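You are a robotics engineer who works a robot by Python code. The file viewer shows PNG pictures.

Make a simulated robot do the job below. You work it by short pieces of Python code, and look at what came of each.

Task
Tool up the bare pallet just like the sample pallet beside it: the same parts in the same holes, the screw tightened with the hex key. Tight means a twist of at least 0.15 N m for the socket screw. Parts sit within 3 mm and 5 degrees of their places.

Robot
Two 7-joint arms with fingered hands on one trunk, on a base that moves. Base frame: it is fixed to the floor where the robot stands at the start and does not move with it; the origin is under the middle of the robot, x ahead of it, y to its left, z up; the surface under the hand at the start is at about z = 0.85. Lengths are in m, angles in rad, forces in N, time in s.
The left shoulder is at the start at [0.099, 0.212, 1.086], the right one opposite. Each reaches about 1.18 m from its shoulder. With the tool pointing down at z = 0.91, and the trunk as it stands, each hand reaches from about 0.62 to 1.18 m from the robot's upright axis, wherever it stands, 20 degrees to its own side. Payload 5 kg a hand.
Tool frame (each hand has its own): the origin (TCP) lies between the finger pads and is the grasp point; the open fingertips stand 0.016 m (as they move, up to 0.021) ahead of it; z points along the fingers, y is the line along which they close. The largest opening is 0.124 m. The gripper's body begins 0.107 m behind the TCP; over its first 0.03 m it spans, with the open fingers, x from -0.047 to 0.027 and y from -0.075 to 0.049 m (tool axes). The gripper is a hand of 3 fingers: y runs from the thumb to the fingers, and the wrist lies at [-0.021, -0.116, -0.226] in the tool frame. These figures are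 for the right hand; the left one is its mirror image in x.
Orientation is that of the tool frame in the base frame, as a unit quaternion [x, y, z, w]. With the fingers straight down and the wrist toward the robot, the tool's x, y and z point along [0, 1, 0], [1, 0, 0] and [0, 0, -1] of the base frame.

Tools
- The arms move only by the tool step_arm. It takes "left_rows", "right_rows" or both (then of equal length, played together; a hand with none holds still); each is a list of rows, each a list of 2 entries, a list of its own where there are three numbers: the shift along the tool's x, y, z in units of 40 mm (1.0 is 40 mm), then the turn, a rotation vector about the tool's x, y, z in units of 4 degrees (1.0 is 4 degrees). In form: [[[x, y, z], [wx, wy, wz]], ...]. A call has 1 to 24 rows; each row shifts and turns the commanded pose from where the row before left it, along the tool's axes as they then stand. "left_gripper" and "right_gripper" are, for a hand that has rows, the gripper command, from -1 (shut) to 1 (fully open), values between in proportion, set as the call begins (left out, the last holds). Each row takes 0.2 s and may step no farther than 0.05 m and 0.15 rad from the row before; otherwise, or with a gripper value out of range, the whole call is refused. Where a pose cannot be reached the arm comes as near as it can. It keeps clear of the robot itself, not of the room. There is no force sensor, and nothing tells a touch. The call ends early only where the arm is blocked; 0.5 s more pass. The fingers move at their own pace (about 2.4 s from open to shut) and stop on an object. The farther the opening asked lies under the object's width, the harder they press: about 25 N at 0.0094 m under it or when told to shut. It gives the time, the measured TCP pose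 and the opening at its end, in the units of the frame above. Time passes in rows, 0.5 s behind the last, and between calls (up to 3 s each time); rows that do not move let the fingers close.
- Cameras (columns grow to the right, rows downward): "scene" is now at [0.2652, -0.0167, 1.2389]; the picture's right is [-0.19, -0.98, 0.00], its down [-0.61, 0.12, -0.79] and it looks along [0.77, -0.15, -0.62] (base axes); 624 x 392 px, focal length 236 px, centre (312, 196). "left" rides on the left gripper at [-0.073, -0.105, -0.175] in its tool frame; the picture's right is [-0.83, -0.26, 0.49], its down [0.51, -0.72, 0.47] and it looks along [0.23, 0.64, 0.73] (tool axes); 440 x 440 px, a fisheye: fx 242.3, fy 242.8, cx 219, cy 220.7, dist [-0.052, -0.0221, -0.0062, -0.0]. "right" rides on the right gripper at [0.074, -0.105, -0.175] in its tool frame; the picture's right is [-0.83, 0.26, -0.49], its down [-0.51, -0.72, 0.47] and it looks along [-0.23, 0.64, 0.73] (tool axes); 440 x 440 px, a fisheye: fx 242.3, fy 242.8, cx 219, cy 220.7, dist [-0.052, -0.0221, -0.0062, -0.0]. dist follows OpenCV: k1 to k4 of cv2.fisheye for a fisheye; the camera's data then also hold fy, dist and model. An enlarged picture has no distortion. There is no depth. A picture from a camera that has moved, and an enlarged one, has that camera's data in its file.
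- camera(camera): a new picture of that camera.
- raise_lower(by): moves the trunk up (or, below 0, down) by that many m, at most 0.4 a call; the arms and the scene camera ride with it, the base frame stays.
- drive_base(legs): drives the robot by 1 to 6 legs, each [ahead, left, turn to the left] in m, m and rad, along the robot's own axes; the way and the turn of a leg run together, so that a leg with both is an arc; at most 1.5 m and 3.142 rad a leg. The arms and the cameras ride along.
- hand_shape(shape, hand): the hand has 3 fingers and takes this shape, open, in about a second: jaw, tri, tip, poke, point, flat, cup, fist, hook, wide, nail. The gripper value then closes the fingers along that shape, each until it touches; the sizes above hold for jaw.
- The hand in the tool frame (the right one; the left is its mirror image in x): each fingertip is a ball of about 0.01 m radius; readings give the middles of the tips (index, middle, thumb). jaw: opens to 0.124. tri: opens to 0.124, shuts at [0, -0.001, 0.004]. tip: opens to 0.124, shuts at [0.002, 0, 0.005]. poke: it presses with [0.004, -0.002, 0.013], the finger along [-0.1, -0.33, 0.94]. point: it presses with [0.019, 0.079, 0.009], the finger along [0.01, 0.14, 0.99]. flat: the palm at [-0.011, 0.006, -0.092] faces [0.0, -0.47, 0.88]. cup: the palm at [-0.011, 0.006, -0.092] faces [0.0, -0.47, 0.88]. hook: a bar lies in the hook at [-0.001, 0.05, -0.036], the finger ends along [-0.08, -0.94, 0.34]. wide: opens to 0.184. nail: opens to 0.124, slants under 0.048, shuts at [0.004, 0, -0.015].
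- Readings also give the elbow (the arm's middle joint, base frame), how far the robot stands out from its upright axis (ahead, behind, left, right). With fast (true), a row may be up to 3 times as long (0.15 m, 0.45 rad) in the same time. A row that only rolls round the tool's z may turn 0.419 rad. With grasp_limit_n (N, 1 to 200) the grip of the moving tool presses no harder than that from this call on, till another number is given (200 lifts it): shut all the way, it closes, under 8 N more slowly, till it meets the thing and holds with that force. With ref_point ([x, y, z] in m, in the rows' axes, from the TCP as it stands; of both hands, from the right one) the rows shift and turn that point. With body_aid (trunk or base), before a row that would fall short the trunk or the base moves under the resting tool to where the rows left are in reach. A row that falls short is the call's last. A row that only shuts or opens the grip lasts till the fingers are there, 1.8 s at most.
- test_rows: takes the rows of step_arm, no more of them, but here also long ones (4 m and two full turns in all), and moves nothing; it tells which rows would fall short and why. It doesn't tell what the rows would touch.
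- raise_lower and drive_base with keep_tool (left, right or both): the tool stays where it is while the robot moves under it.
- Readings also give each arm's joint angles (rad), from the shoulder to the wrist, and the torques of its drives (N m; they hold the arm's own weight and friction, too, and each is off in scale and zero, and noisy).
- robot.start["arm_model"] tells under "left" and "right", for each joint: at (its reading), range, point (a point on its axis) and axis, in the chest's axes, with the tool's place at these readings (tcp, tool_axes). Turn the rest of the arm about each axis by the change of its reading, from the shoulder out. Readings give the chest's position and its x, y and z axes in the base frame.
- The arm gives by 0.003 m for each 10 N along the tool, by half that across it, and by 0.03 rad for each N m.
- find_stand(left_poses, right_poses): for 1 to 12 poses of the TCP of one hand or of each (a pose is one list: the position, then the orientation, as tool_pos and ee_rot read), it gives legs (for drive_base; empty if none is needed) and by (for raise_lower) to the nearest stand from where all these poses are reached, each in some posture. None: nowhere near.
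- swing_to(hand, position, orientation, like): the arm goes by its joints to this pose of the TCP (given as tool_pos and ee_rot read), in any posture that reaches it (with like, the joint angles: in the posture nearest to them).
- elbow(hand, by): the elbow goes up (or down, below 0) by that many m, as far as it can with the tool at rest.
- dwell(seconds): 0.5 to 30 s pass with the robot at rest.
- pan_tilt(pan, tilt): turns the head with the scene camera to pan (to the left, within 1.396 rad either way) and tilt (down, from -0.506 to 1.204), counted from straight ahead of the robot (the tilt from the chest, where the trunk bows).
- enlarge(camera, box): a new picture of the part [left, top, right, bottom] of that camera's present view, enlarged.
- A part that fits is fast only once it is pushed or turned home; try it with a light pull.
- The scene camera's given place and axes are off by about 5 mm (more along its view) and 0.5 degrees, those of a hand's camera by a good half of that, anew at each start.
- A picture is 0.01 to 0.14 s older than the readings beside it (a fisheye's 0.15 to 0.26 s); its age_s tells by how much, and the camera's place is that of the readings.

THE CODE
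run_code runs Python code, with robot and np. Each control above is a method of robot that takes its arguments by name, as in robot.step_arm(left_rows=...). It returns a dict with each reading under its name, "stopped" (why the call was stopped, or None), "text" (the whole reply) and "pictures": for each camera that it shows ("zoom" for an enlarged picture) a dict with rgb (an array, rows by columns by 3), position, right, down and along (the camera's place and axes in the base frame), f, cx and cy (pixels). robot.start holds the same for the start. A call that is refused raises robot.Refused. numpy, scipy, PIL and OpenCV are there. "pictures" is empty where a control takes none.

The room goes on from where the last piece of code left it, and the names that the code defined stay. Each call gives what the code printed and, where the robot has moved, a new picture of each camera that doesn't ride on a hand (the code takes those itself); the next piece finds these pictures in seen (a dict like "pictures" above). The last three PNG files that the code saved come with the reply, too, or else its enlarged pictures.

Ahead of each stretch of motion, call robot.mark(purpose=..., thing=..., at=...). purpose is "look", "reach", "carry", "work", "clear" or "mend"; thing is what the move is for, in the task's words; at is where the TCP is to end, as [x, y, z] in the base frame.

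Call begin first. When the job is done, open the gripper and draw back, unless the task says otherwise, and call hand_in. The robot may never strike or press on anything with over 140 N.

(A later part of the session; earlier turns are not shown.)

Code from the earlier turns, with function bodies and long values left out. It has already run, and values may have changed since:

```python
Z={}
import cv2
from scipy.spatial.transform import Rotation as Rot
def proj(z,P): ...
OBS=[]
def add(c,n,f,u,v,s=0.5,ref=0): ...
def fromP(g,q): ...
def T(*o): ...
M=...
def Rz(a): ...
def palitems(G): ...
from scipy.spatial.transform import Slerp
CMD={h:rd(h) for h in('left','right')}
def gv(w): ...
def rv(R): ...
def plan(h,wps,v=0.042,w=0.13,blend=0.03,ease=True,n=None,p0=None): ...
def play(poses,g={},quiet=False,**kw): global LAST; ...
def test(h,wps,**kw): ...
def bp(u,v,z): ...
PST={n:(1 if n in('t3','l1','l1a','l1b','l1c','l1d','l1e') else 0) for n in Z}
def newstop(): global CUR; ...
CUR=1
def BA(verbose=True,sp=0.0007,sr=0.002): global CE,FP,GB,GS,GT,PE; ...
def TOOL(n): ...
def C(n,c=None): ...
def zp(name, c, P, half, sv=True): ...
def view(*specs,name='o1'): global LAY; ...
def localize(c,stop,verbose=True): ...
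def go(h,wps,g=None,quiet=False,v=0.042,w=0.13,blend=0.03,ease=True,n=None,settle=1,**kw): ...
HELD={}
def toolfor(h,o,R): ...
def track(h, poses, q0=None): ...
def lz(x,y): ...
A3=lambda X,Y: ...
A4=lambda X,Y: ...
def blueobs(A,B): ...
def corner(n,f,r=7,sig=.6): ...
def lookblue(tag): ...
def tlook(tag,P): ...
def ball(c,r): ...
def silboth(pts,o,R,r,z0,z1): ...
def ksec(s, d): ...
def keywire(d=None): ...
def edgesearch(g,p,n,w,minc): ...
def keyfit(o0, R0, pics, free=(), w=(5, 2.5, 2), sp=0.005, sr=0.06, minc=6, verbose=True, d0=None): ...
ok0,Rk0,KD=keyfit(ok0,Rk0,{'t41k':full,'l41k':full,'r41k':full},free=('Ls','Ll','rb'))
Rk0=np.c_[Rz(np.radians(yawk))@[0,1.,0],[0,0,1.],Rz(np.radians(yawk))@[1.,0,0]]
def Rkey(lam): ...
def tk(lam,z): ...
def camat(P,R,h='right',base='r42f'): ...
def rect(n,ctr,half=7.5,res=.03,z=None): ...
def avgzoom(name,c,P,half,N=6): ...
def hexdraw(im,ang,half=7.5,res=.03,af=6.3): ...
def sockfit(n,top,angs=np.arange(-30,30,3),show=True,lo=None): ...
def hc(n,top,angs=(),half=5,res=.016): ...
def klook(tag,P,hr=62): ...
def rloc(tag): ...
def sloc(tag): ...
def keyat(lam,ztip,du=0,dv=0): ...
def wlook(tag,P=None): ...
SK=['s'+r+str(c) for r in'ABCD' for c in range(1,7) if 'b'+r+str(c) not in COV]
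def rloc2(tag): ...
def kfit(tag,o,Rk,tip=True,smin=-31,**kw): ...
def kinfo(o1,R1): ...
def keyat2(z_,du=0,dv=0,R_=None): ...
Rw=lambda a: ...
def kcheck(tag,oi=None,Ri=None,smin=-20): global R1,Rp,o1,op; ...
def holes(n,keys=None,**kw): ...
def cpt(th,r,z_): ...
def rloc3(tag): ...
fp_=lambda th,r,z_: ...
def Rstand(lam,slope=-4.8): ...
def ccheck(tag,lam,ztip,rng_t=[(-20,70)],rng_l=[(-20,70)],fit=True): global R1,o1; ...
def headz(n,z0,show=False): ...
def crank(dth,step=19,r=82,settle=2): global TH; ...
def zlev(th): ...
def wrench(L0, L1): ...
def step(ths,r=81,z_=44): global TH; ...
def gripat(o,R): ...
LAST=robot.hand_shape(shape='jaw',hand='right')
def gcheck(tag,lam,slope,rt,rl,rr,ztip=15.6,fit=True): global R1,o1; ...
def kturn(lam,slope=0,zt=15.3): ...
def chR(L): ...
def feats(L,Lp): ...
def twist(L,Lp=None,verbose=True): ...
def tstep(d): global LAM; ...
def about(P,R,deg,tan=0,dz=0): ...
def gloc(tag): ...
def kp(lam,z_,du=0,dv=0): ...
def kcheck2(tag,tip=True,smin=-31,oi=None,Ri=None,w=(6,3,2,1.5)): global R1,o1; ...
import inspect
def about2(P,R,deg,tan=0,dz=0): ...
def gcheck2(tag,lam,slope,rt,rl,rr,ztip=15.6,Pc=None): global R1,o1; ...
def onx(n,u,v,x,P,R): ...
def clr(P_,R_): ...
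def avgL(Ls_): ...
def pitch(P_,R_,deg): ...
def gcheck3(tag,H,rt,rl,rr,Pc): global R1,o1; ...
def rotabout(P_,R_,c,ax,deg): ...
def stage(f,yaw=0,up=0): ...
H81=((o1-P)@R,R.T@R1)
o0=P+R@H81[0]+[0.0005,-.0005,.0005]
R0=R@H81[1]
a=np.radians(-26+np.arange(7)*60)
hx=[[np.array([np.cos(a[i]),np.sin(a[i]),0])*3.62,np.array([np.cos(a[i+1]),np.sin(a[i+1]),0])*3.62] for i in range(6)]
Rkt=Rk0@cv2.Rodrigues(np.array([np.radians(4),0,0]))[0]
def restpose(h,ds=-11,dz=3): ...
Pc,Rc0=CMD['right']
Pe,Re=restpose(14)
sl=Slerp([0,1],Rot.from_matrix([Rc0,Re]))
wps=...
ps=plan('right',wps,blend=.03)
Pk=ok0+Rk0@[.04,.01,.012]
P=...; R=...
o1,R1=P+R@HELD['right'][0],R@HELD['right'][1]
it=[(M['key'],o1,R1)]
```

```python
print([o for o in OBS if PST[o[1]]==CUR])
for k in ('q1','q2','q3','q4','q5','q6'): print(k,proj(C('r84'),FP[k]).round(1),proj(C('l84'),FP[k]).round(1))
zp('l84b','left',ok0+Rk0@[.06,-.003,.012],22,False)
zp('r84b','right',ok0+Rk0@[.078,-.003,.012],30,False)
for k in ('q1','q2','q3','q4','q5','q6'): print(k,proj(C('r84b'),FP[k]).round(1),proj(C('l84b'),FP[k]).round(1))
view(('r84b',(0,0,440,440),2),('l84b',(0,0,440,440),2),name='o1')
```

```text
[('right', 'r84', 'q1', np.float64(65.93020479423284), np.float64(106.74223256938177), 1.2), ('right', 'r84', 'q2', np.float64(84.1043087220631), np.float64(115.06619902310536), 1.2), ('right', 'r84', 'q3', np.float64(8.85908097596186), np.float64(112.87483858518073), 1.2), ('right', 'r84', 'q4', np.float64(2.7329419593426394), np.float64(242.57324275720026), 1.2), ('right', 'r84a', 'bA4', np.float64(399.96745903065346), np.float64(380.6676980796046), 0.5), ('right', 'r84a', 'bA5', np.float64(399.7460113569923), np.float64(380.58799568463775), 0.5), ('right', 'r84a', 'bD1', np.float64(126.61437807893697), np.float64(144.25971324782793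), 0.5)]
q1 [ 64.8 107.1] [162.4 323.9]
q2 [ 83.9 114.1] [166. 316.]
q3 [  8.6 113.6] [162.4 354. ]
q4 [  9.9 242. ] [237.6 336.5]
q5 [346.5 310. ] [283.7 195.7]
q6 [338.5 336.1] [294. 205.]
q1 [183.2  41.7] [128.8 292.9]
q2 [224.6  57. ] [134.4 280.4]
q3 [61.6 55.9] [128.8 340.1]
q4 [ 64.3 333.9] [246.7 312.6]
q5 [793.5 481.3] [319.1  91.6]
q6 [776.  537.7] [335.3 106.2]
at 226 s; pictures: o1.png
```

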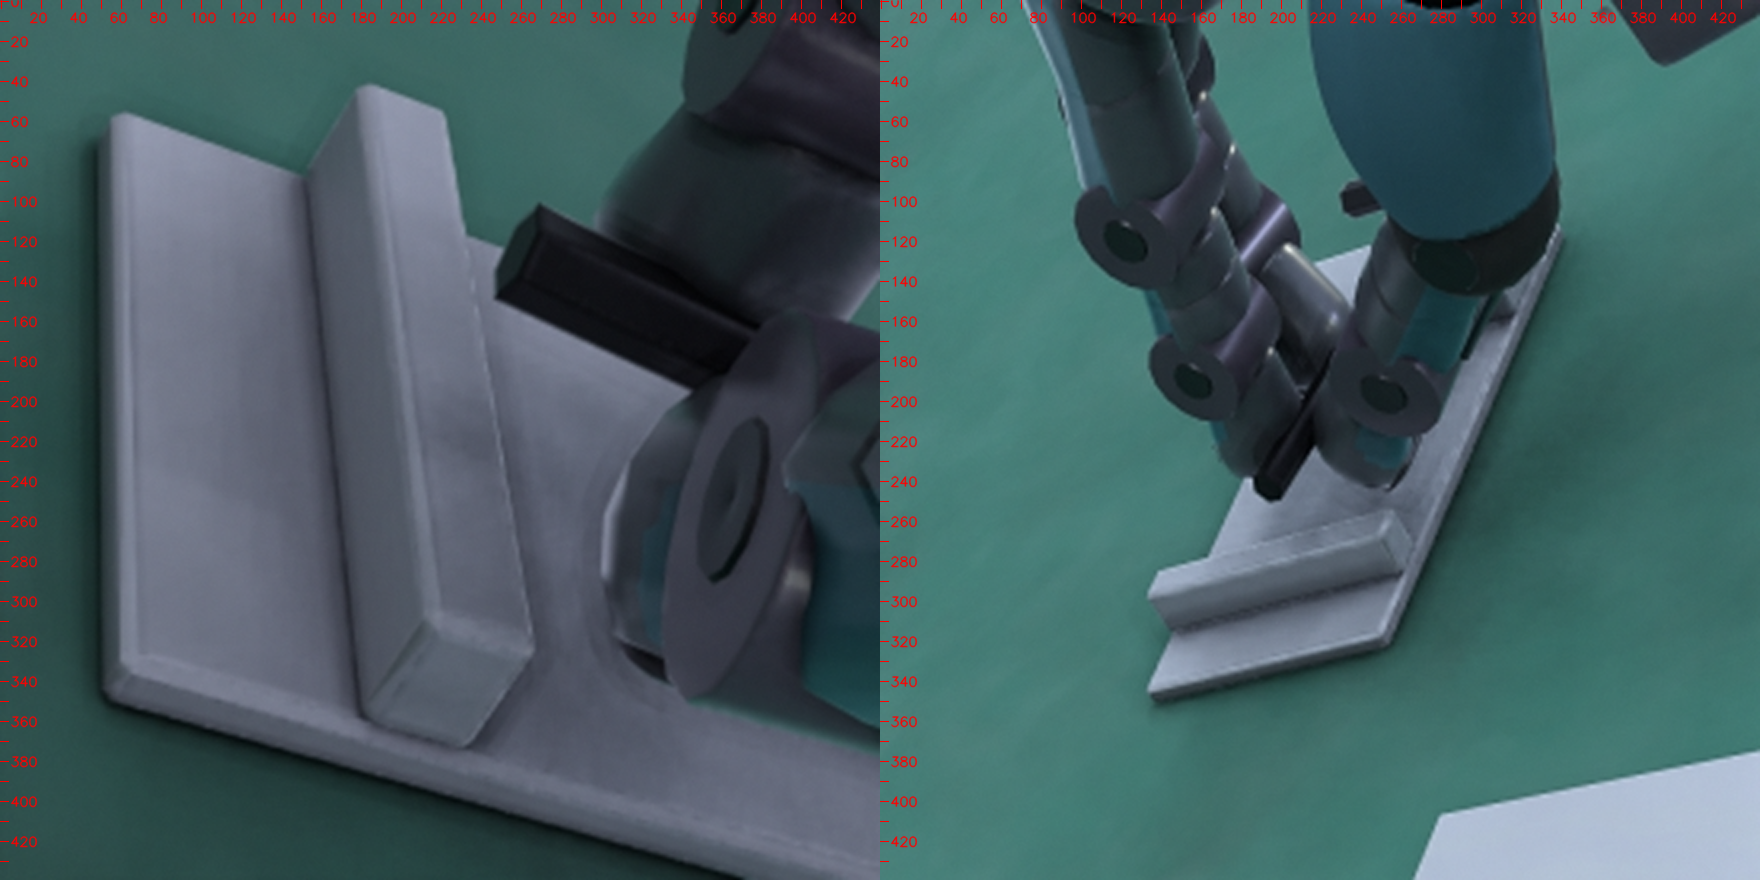

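```python
OBS[:]=[o for o in OBS if PST[o[1]]!=CUR]
for k,u,v in(('q1',183,42),('q2',222,55.5),('q3',61,56),('q4',64,333)): add('right','r84b',k,u,v,2)
add('right','r84','q5',346,311,1.5);add('right','r84','q6',338,334,1.5)
for k,u,v in(('q1',134,297),('q2',139,285),('q3',134,344.5),('q4',252,317),('q6',341,113)): add('left','l84b',k,u,v,1.2)
localize('right',CUR);localize('left',CUR)
P,R=TOOL('r84');print('tool vs cmd',((P-CMD['right'][0])*1000).round(1))
o1,R1=P+R@HELD['right'][0],R@HELD['right'][1]
o1,R1,_=keyfit(o1,R1,{'r84b':[(78,90),'end'],'l84b':[(80,90),'end',(-31,-26),'tip']},w=(8,5,3,2),minc=3,sp=.002,sr=.03)
K_=lambda p:((p-ok0)@Rk0*1000).round(1)
print('corner',K_(o1),'tip',K_(o1+R1[:,2]*.032),'end',K_(o1+R1[:,0]*.0914),np.degrees(rv(Rk0.T@R1)).round(1))
print('tips',[K_(P+R@np.array(t)) for t in LAST['right_fingertips']])
for nm,a,b in(('rail near inner',(263,326),(255,253.5)),('rail near outer',(212,308),(250,265))):
    p,e=T(('r84b',*a),('l84b',*b));print(nm,K_(p),e)
it=[(M['key'],o1,R1)]
view(('r84b',(140,40,440,400),3,it,(255,255,0),1),('l84b',(120,70,350,360),4,it,(255,255,0),1),name='o1')
```

```text
loc right 88 6 [-1.9 -0.1 -0.1 -0.1 -0.2 -0.2] rms 0.57 max 1.4
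loc left 88 5 [ 0.2  0.   0.2 -4.5 -0.4  1.5] rms 0.37 max 0.9
tool vs cmd [-0.4  2.4  0.2]
key o [ 0.8018 -0.1523  0.8786] d mm [-1.7 -0.1 -1.9] rot deg [ 0.2 -1.2 -3.4] {'Ls': 32.15, 'Ll': 91.4, 'rb': 9.25, 'af': 6.0} sd [0.23 0.21 0.7 ] [0.12 1.44 0.12] bias px [-0.71 -0.75]
   r84b 12 med 0.18
   l84b 21 med 0.3
corner [-9.3 12.1  0.8] tip [-11.   10.6  32.7] end [82.  13.2  5.7] [ 2.6 -3.1  0.8]
tips [array([66.2, 16.5, 11.6]), array([42.1, 16.8, 11.5]), array([60.1,  8. , -6.9])]
rail near inner [ 72.8  -2.7 -11.3] [0.0006, 0.0006]
rail near outer [ 81.1  -1.3 -13.6] [0.0005, 0.0005]
at 226 s; pictures: o1.png
```

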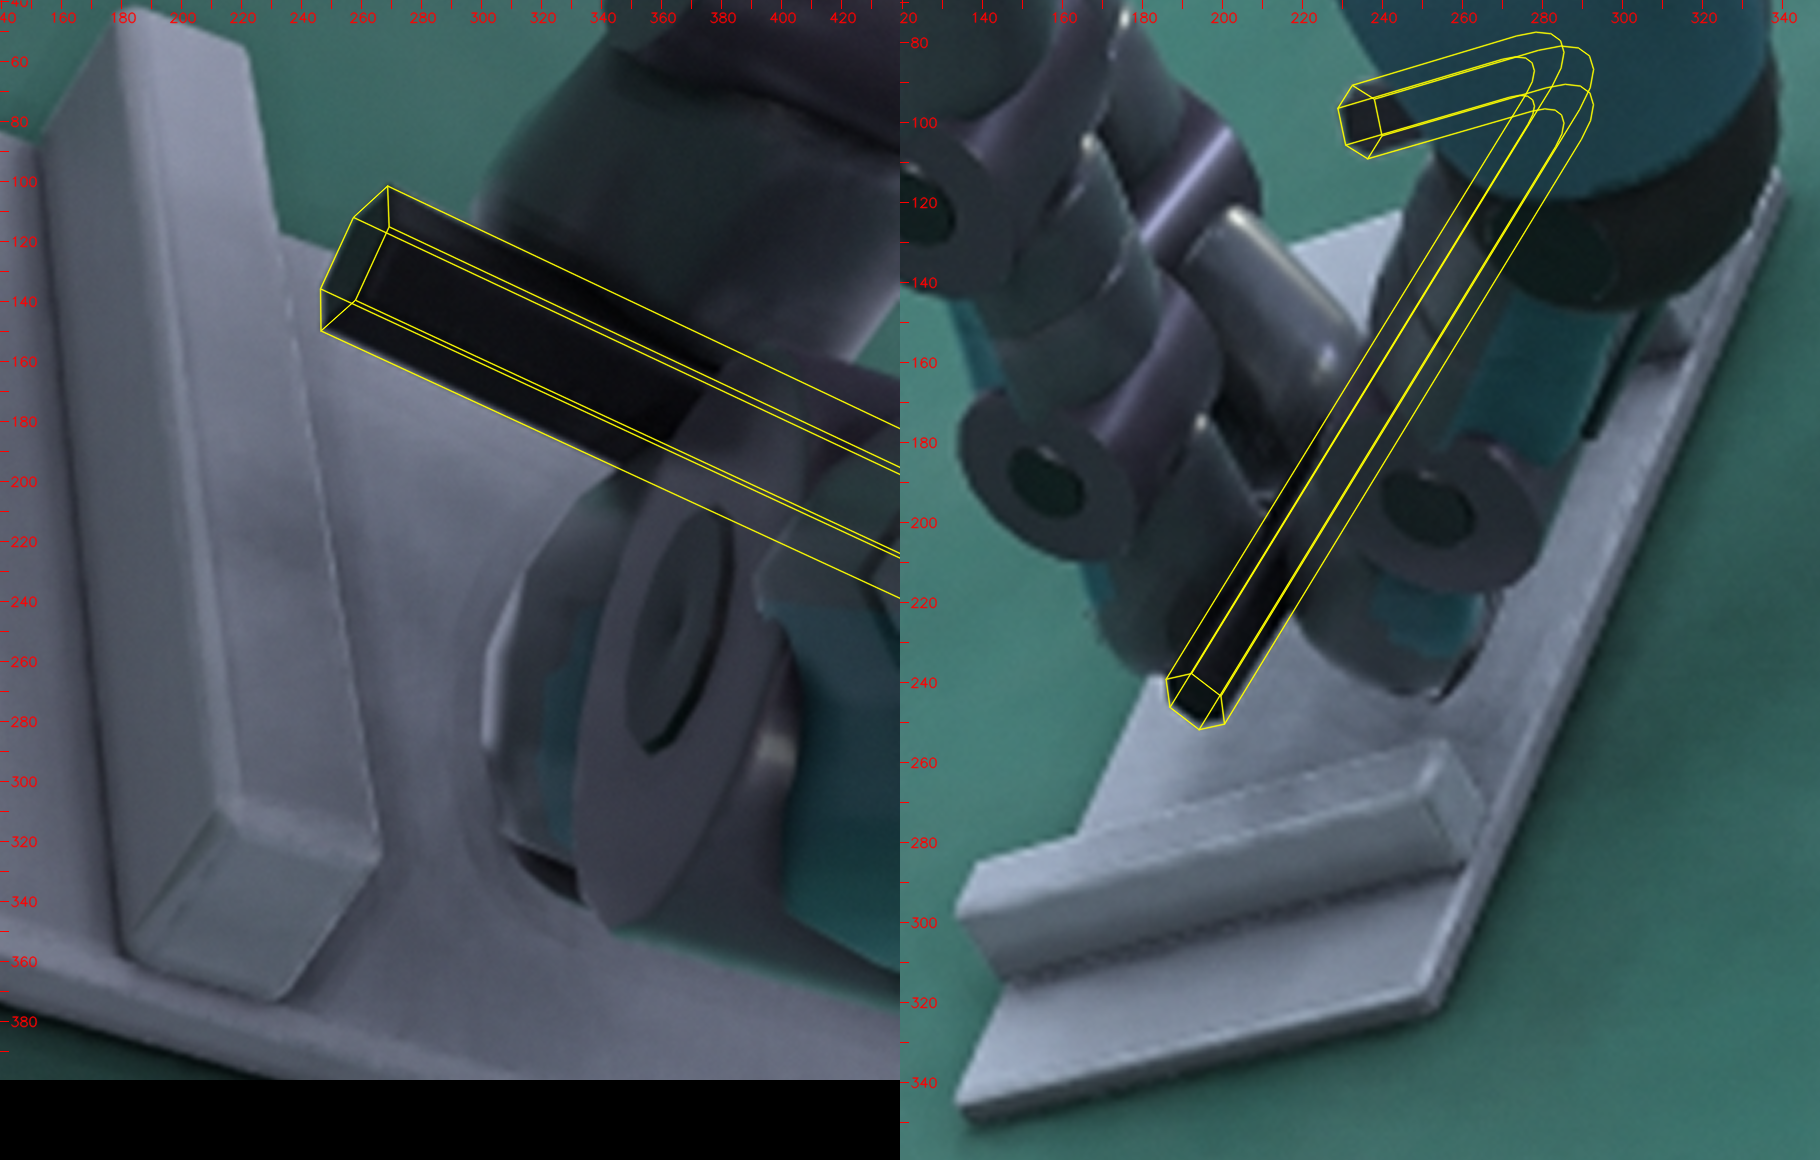

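```python
HELD['right']=((o1-P)@R,R.T@R1)
Pc,Rc0=CMD['right'];d=Rk0@np.array([-.0003,-.0092,.001])
ps=[(Pc+d*f,Rc0) for f in(.35,.75,1,1)]
robot.mark(purpose='carry',thing='hex key',at=[round(float(x),4) for x in ps[-1][0]])
Lp=LAST;play({'right':ps});newstop();twist(LAST,Lp)
def restlook(tag,ref='84'):
    zp('l'+tag+'b','left',ok0+Rk0@[.06,-.003,.012],22,False);zp('r'+tag+'b','right',ok0+Rk0@[.078,-.003,.012],30,False)
    for c,n0,n in(('right','r'+ref+'b','r'+tag+'b'),('left','l'+ref+'b','l'+tag+'b')):
        g0=cv2.cvtColor(Z[n0]['rgb'],cv2.COLOR_RGB2GRAY).astype(np.float32);g1=cv2.cvtColor(Z[n]['rgb'],cv2.COLOR_RGB2GRAY).astype(np.float32)
        for o_ in [o for o in OBS if o[1]==n0]:
            p=proj(C(n),FP[o_[2]]);t=cv2.getRectSubPix(g0,(25,25),(float(o_[3]),float(o_[4])));s=cv2.getRectSubPix(g1,(75,75),(float(p[0]),float(p[1])))
            m=cv2.matchTemplate(cv2.resize(s,None,fx=4,fy=4),cv2.resize(t,None,fx=4,fy=4),cv2.TM_CCOEFF_NORMED);_,mx,_,l=cv2.minMaxLoc(m)
            if mx>.85: add(c,n,o_[2],p[0]+l[0]/4-25,p[1]+l[1]/4-25,o_[5])
        localize(c,CUR)
    P,R=TOOL('r'+tag+'b');print('tool vs cmd',((P-CMD['right'][0])*1000).round(1));return P,R
P,R=restlook('85')
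o1,R1=P+R@HELD['right'][0],R@HELD['right'][1]
o1,R1,_=keyfit(o1,R1,{'r85b':[(78,90),'end'],'l85b':[(80,90),'end',(-31,-26),'tip']},w=(5,3,2),minc=3,sp=.002,sr=.02)
print('corner',K_(o1),'tip',K_(o1+R1[:,2]*.032),'end',K_(o1+R1[:,0]*.0914),np.degrees(rv(Rk0.T@R1)).round(1))
print('tips',[K_(P+R@np.array(t)) for t in LAST['right_fingertips']])
it=[(M['key'],o1,R1)]
view(('r85b',(140,40,440,400),3,it,(255,255,0),1),('l85b',(120,70,350,360),4),name='o1')
```

```text
right t 226.9 pos [ 0.8206 -0.0898  0.8756] err mm [-0.9  0.9  1.2] rot err deg [ 0.14 -0.49  0.16] w 0.0 stop None
  tips [[0.0094, 0.0059, 0.0049], [-0.0145, 0.0091, 0.005], [0.0007, -0.0134, 0.0029]] q [2.553, 0.506, -2.159, 2.032, -2.595, 1.534, -0.991] tau [35.47, -2.78, 13.62, -1.4, -0.95, 0.46, 0.03] elb [0.5108, -0.418, 1.2169] chest [0.0828, -0.0008, 1.0979]
  F [-0.7  0.5 -2.7] couple [-0.05  0.03  0.01] twist cw -0.22 +- 0.22 force part -0.21 res [-2.62 -0.43 -0.59  0.7   0.58 -0.37 -0.14] tips [[9.4, 5.9, 4.9], [-14.5, 9.1, 5.0], [0.7, -13.4, 2.9]]
loc right 89 4 [-1.  -0.4  0.3 -0.3 -1.2  0.6] rms 0.75 max 1.2
loc left 89 5 [ 0.1  0.   0.  -4.8  0.9  2.8] rms 5.43 max 15.3
tool vs cmd [-0.2  2.   1.2]
key o [ 0.8022 -0.1529  0.8706] d mm [-0.6  0.3  0.4] rot deg [-0.2 -0.4 -0.5] {'Ls': 32.15, 'Ll': 91.4, 'rb': 9.25, 'af': 6.0} sd [0.42 0.42 0.65] [0.17 1.17 0.29] bias px [-0.72 -0.78]
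   r85b 10 med 0.21
   l85b 19 med 0.56
corner [-9.8  4.   1.4] tip [-11.8   2.8  33.3] end [81.4  5.2  7.1] [ 2.2 -3.6  0.8]
tips [array([65.6,  8.3, 12.8]), array([41.5,  8.5, 12.7]), array([59.5, -0.2, -5.7])]
at 227 s; pictures: scene, o1.png
```

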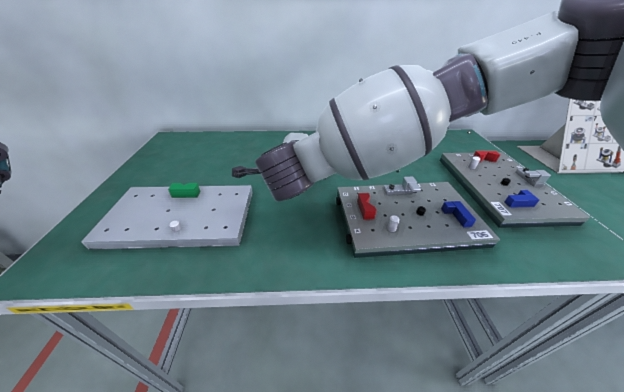

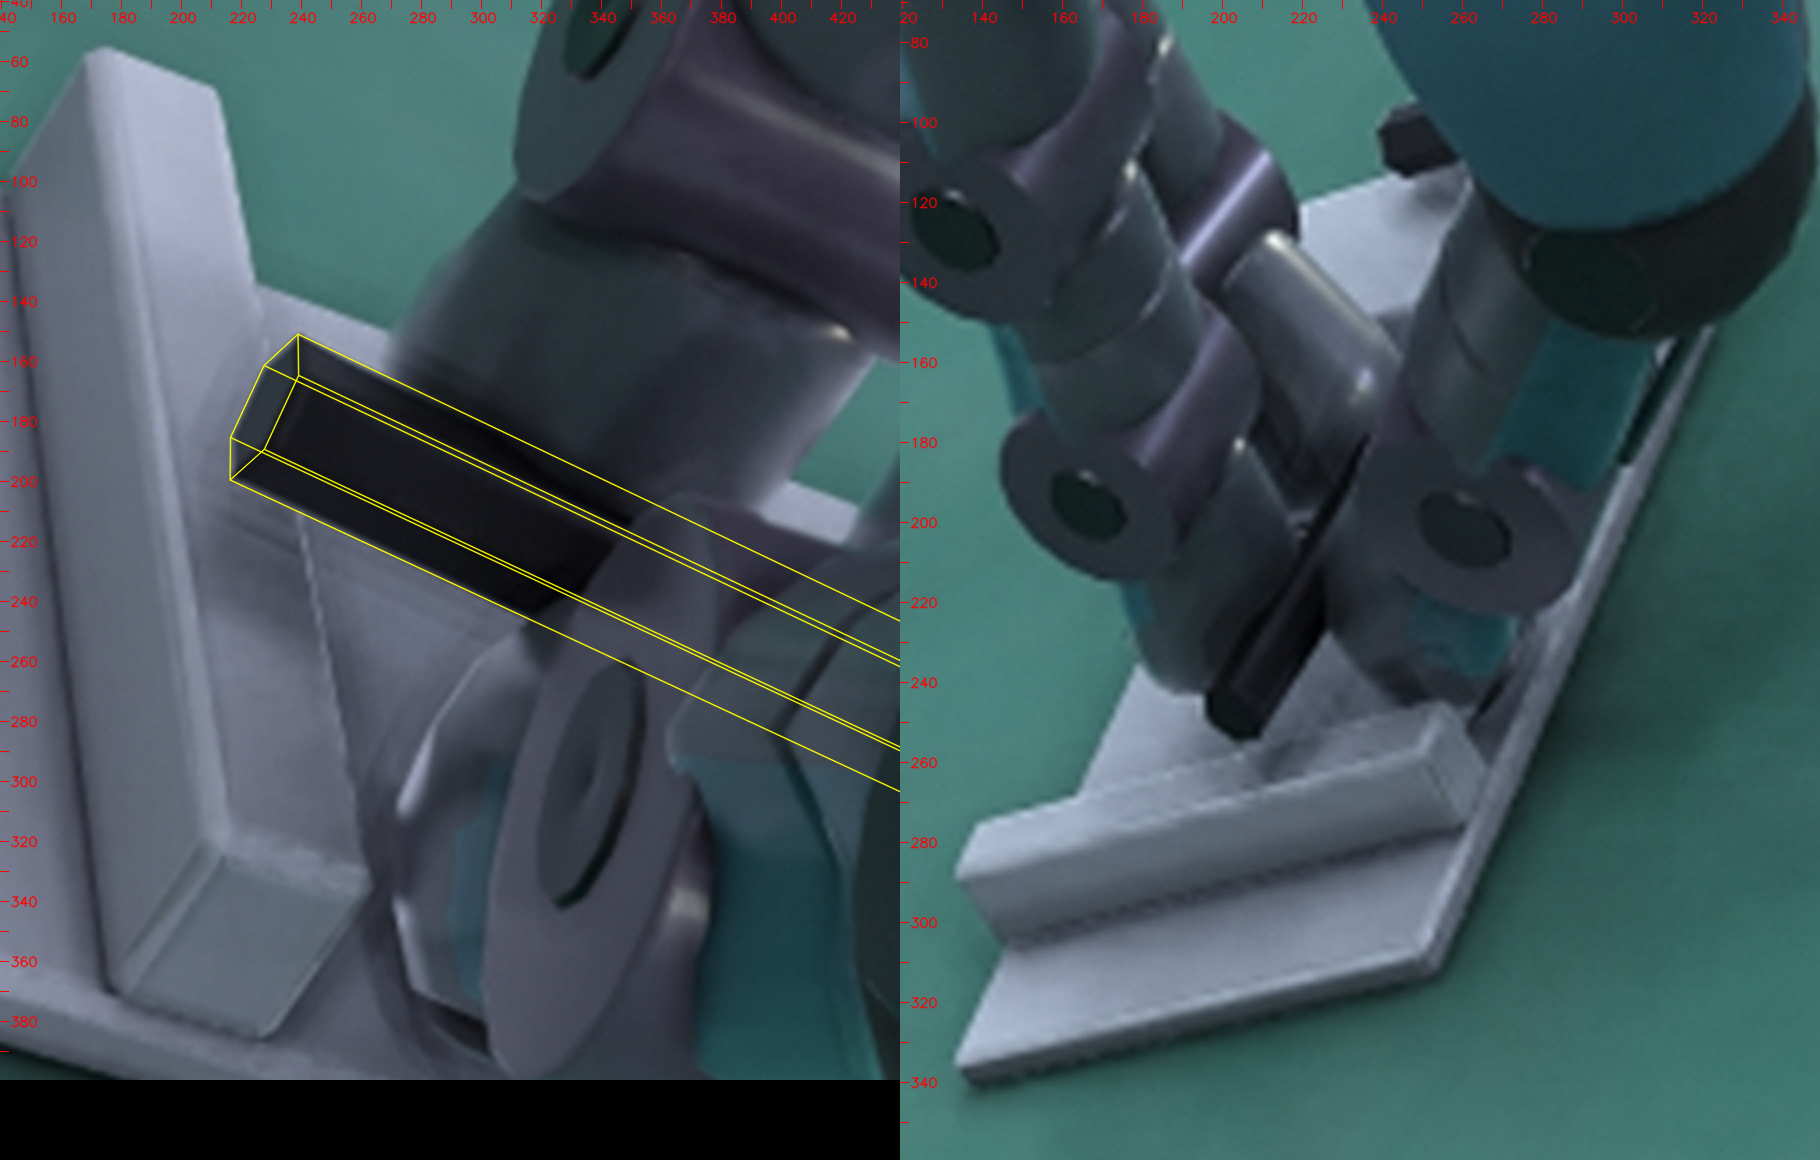

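```python
Pc,Rc0=CMD['right'];d=Rc0[:,1]*.002+[0,0,.0008]
robot.mark(purpose='clear',thing='hex key',at=[round(float(x),4) for x in Pc+d])
Lp=LAST;play({'right':[(Pc+d*.8,Rc0),(Pc+d,Rc0),(Pc+d,Rc0)]},{'right':gv(.015)});newstop();twist(LAST,Lp)
P,R=restlook('86','85')
R1=Rk0@cv2.Rodrigues(np.array([0,np.radians(-3.5),0]))[0];o1=ok0+Rk0@[-.0098,0,.002]
o1,R1,_=keyfit(o1,R1,{'r86b':[(78,90),'end'],'l86b':[(76,90),'end',(-31,-26),'tip']},w=(10,6,3,2),minc=3,sp=.003,sr=.03)
print('corner',K_(o1),'tip',K_(o1+R1[:,2]*.032),'end',K_(o1+R1[:,0]*.0914),np.degrees(rv(Rk0.T@R1)).round(1))
print('tips',[K_(P+R@np.array(t)) for t in LAST['right_fingertips']])
it=[(M['key'],o1,R1)]
view(('r86b',(140,40,440,400),3,it,(255,255,0),1),('l86b',(120,70,350,360),4),name='o1')
```

```text
right t 228.0 pos [ 0.8225 -0.0901  0.8765] err mm [-0.6  1.3  0.3] rot err deg [ 0.39 -0.28  0.31] w 0.0146 stop None
  tips [[0.0098, 0.0181, 0.006], [-0.0156, 0.0163, 0.004], [0.0014, -0.0164, 0.003]] q [2.557, 0.51, -2.157, 2.028, -2.594, 1.529, -0.995] tau [36.97, -1.33, 13.96, -1.19, -0.92, 0.64, 0.08] elb [0.5112, -0.4197, 1.2185] chest [0.0831, -0.0008, 1.0978]
  F [-1.9 -0.7 -1.1] couple [0.07 0.08 0.06] twist cw -0.33 +- 0.22 force part -0.28 res [-1.15  1.17 -0.39  1.01  0.61 -0.16 -0.1 ] tips [[9.8, 18.1, 6.0], [-15.6, 16.3, 4.0], [1.4, -16.4, 3.0]]
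loc right 90 4 [-1.   1.8 -1.  -0.4 -0.8  0.5] rms 0.67 max 1.1
loc left 90 5 [ 0.1  0.   0.  -5.5  0.8  2.2] rms 4.7 max 13.1
tool vs cmd [-0.5  1.3  0.5]
key o [ 0.8028 -0.1537  0.8675] d mm [-0.  -0.6  1. ] rot deg [-0.   0.1  1.3] {'Ls': 32.15, 'Ll': 91.4, 'rb': 9.25, 'af': 6.0} sd [1.34 2.57 1.51] [0.22 1.63 0.19] bias px [ 0. -0.]
   r86b 0 med None
   l86b 12 med 0.28
corner [-10.4   1.    2.1] tip [-11.6   0.9  34.1] end [80.9  0.8  5.7] [ 0.1 -2.2 -0.1]
tips [array([63.4, 14.6, 25.4]), array([38.4, 14.1, 19.8]), array([59.6, -0.6, -6.6])]
at 228 s; pictures: scene, o1.png
```

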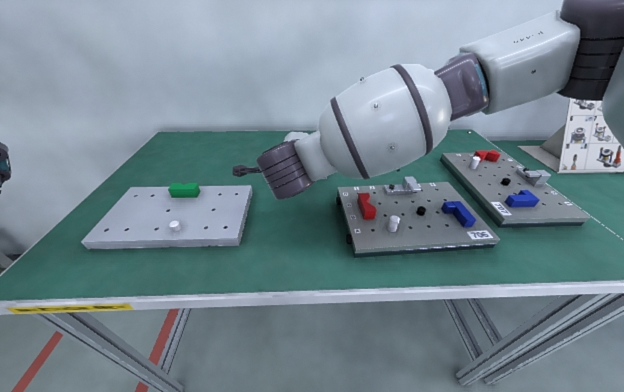

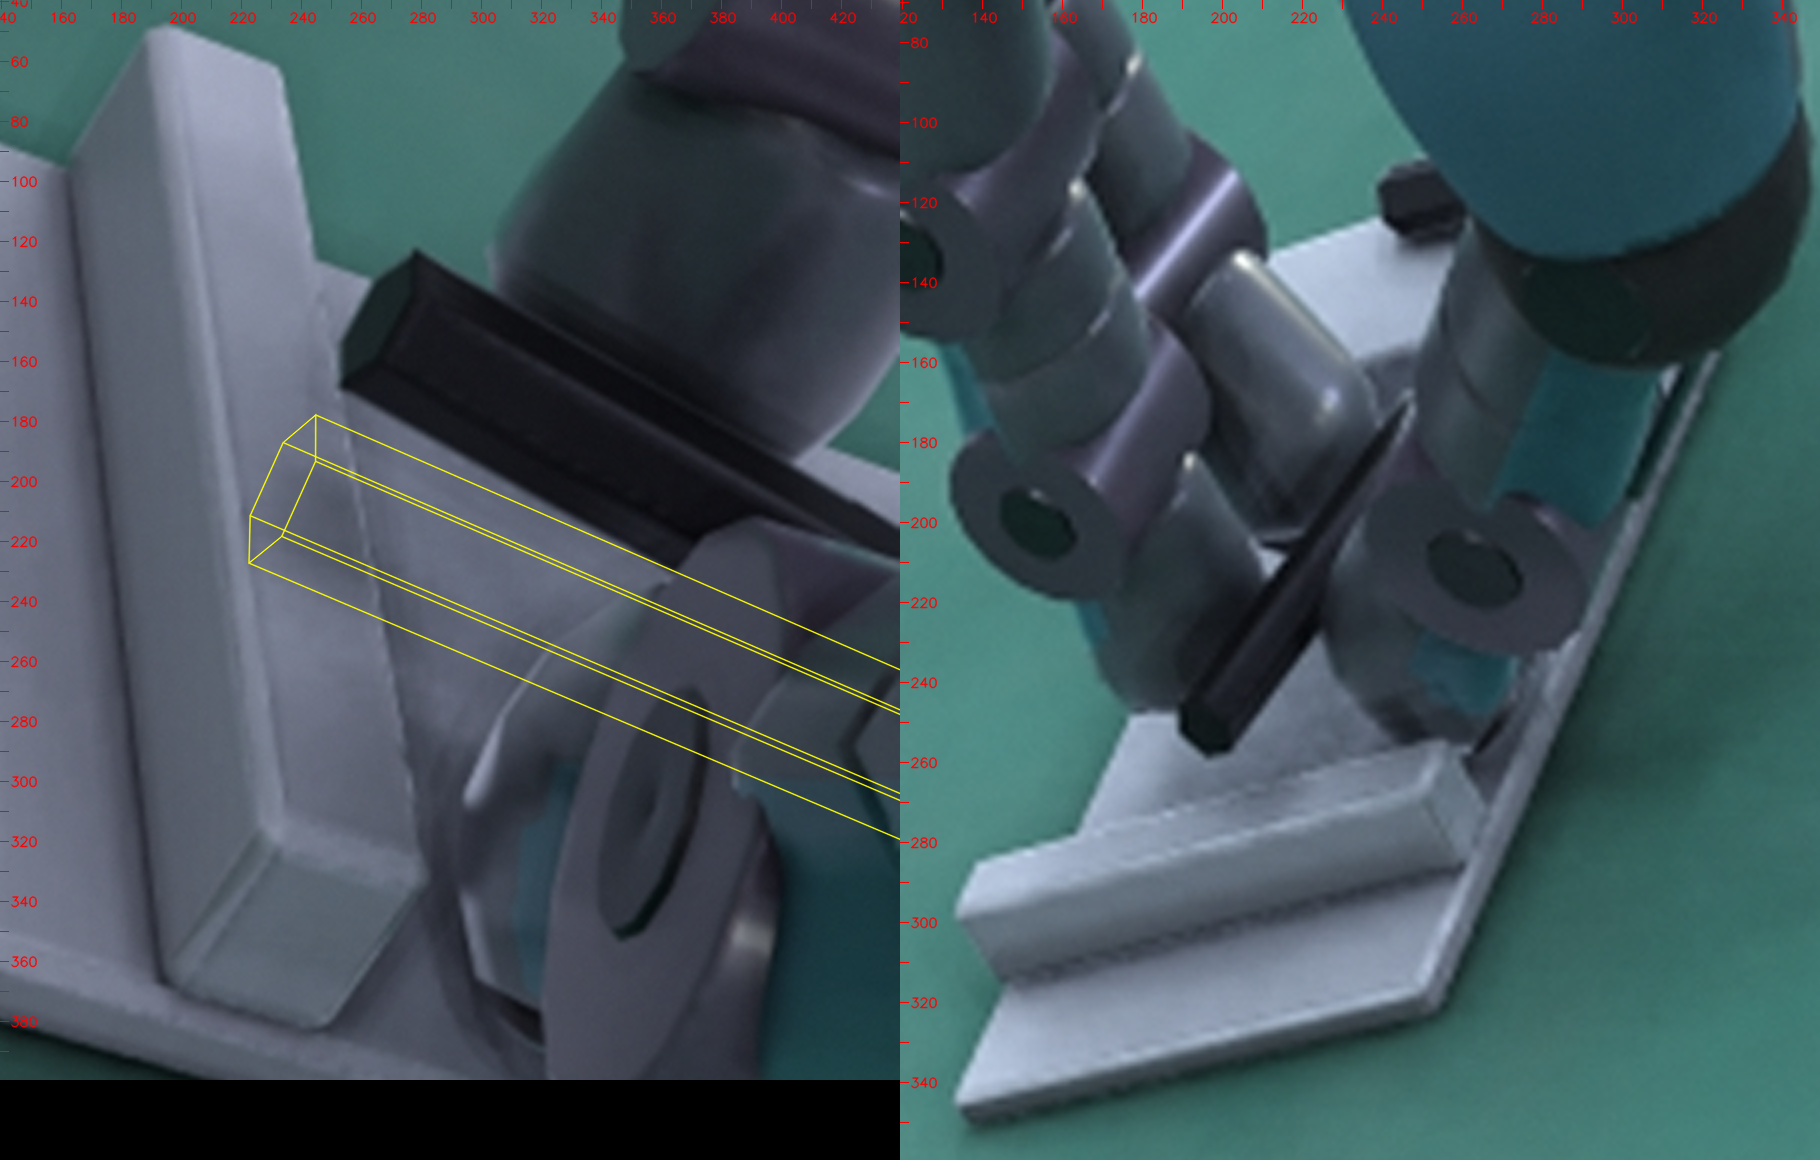

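```python
OBS[:]=[o for o in OBS if not(o[0]=='left' and o[2]=='q6' and o[1] in('l85b','l86b'))]
newstop();P,R=restlook('87','86')
view(('r87b',(140,40,440,400),3),('l87b',(120,70,350,360),4),name='o1')
p,e=T(('r87b',266,146),('l87b',195,253));print(K_(p),e)
```

```text
loc right 91 4 [-1.   1.8 -1.  -0.4 -0.8  0.5] rms 0.67 max 1.1
loc left 91 4 [ 0.2 -0.1  0.3 -3.2 -1.7  1. ] rms 0.2 max 0.3
tool vs cmd [-0.5  1.3  0.5]
[80.3  8.4  8.9] [0.0001, 0.0001]
at 228 s; pictures: o1.png
```

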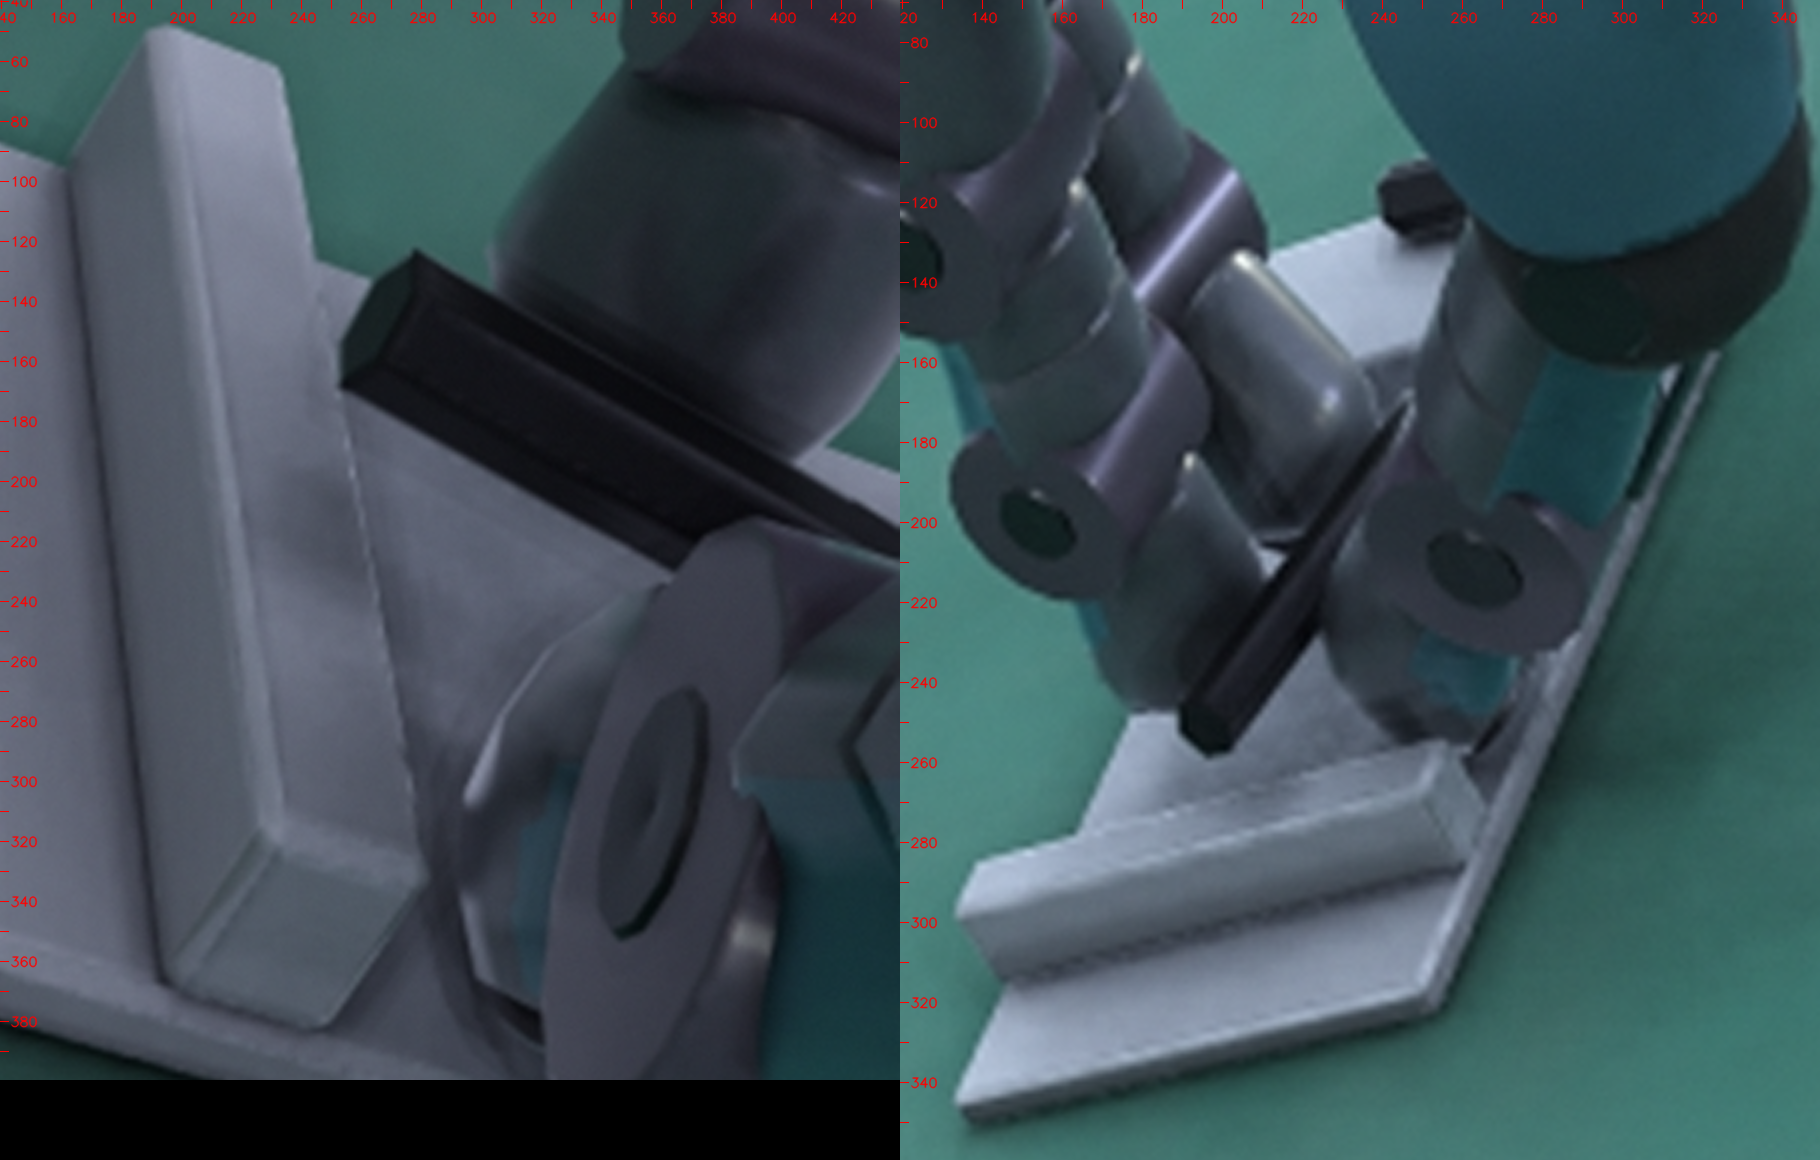

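```python
Pc,Rc0=CMD['right'];up=Rk0[:,1];aw=Rk0[:,2]
ps=[(Pc+(up*a-aw*b)/1000,Rc0) for a,b in((1.5,1.5),(2.5,3),(4,4.5),(7,6))]
robot.mark(purpose='clear',thing='hex key',at=[round(float(x),4) for x in ps[-1][0]])
Lp=LAST;play({'right':ps},{'right':gv(.032)});newstop()
P,R=restlook('88','87')
print('tips',[K_(P+R@np.array(t)) for t in LAST['right_fingertips']])
view(('r88b',(140,40,440,400),3),('l88b',(120,70,350,360),4),name='o1')
```

```text
right t 229.3 pos [ 0.8171 -0.088   0.8822] err mm [-0.2  1.9 -1. ] rot err deg [ 0.39 -0.28  0.31] w 0.0345 stop None
  tips [[0.0079, 0.0258, 0.0048], [-0.016, 0.0243, 0.0048], [0.0, -0.0342, 0.004]] q [2.566, 0.511, -2.15, 2.044, -2.583, 1.539, -0.998] tau [37.54, -1.82, 13.57, -2.01, -1.39, 0.91, 0.16] elb [0.5089, -0.4203, 1.2188] chest [0.0831, -0.0008, 1.0977]
loc right 92 4 [-0.8  1.3 -0.7 -0.3 -0.8  0.4] rms 0.7 max 1.2
loc left 92 4 [ 0.2 -0.   0.3 -3.1 -1.8  1. ] rms 0.18 max 0.3
tool vs cmd [-0.5  2.   0.4]
tips [array([61.1, 26.3, 25.1]), array([37.7, 24.3, 20.9]), array([ 61.2,  -3.5, -27.6])]
at 229 s; pictures: scene, o1.png
```

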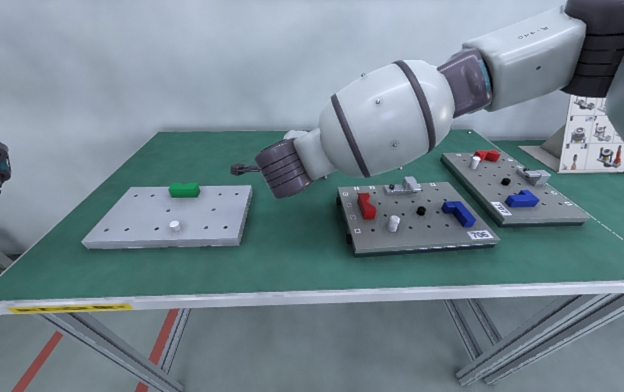

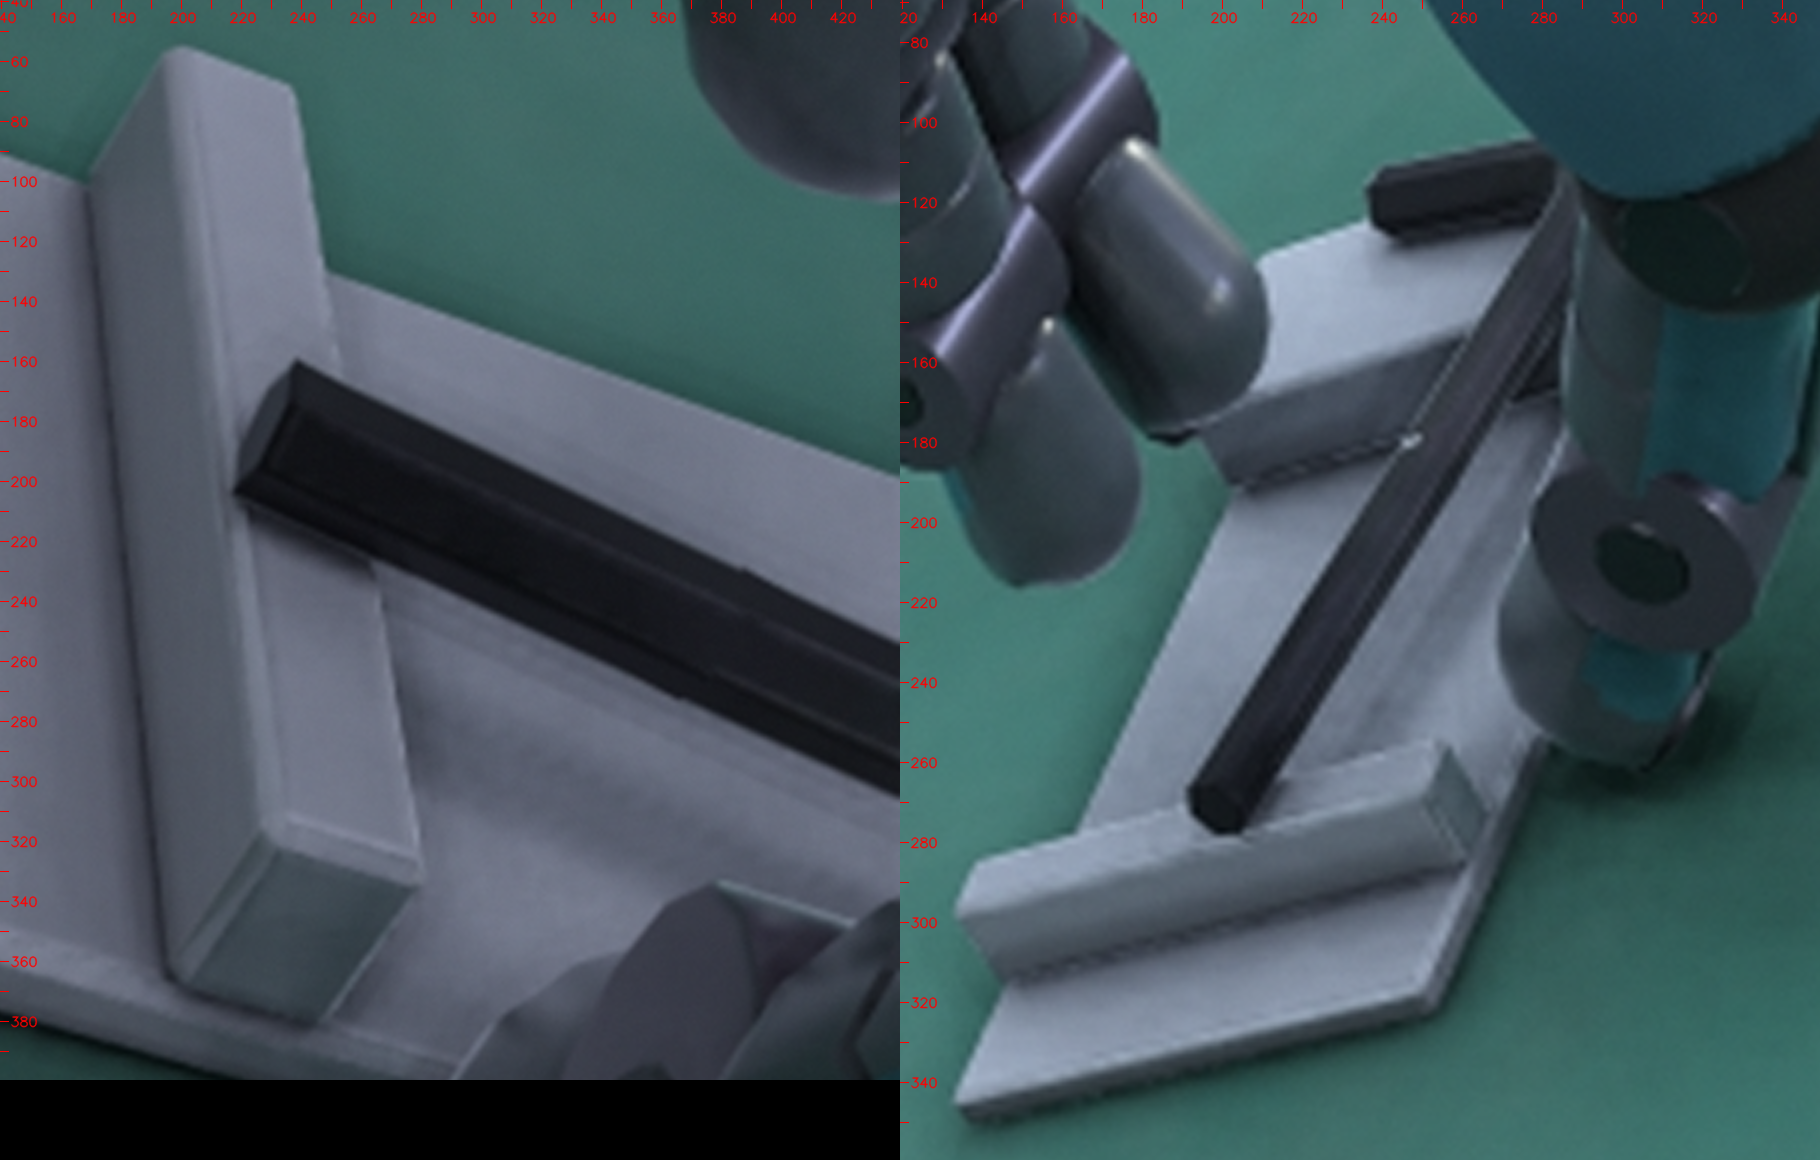

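```python
Pc,Rc0=CMD['right']
Pf=np.array([.79,-.16,1.04]);Rf=Rz(np.radians(8))@Rc0
wps=[(Pc+[-.008,0,.04],Rc0),(Pf,Rf)]
ps=plan('right',wps);print([(x[0].tolist(),x[1],x[2].tolist()) if x else None for x in track('right',ps)][-1])
r=test('right',wps)
if 'every row is in reach' in r['text']:
    robot.mark(purpose='clear',thing='hex key',at=[round(float(x),4) for x in Pf])
    go('right',wps,settle=1)
```

```text
([2.7, 0.83, -1.94, 2.18, -2.48, 1.42, -1.4], np.float64(0.27), [0.41, -0.54, 1.24])
every row is in reach
right fingertips at the last pose, as now bent (base frame): [[0.816, -0.158, 1.049], [0.809, -0.181, 1.047], [0.764, -0.152, 1.019]]
right t 231.2 pos [ 0.7892 -0.1596  1.0403] err mm [-0.8  0.4  0.3] rot err deg [-0.16 -0.38 -0.03] w 0.0325 stop None
  tips [[0.0079, 0.0258, 0.0048], [-0.016, 0.0243, 0.0048], [0.0003, -0.027, 0.0025]] q [2.663, 0.838, -1.901, 2.182, -2.498, 1.436, -1.412] tau [33.09, -5.46, 16.32, -4.67, -1.64, 0.2, 0.14] elb [0.412, -0.545, 1.2325] chest [0.0817, -0.0005, 1.0998]
at 231 s; pictures: scene
```

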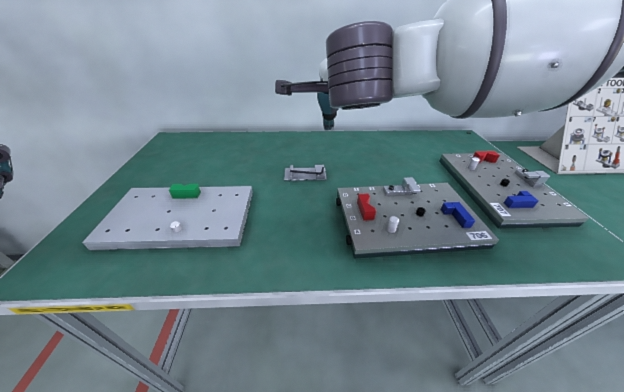

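```python
newstop()
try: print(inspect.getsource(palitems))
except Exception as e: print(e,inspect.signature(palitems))
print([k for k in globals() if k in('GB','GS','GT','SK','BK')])
zp('tfb','scene',bp(100,60,10),95,False);holes('tfb')
zp('tfs','scene',fromP(GS,np.array([.1,.06,.01])),85,False);holes('tfs',keys=SK)
zp('tfk','scene',ok0+Rk0@[.04,0,.015],35,False)
localize('scene',CUR)
zp('lfb','left',bp(100,60,10),50,False);holes('lfb');localize('left',CUR)
view(('tfb',(0,0,624,392),3),name='o1');view(('tfs',(0,0,624,392),3),name='o2');view(('tfk',(150,90,480,300),3),('lfb',(0,0,440,440),2),name='o3')
```

```text
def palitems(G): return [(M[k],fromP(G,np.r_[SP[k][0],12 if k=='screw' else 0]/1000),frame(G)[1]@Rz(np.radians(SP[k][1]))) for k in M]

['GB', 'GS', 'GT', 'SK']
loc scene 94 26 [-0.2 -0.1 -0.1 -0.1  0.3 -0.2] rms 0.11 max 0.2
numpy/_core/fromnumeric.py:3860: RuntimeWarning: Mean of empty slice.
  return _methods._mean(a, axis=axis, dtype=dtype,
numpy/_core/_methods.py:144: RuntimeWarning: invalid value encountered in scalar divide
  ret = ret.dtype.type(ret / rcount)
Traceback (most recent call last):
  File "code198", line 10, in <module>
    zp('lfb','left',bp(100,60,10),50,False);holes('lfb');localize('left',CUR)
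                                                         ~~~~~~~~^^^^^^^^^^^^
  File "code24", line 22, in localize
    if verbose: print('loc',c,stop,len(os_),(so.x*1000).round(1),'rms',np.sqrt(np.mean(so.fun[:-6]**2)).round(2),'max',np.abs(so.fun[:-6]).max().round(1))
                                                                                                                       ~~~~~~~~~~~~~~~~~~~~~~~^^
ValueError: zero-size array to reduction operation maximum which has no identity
at 231 s; pictures: 1259_zoom.png, 1261_zoom.png, 1263_zoom.png
```

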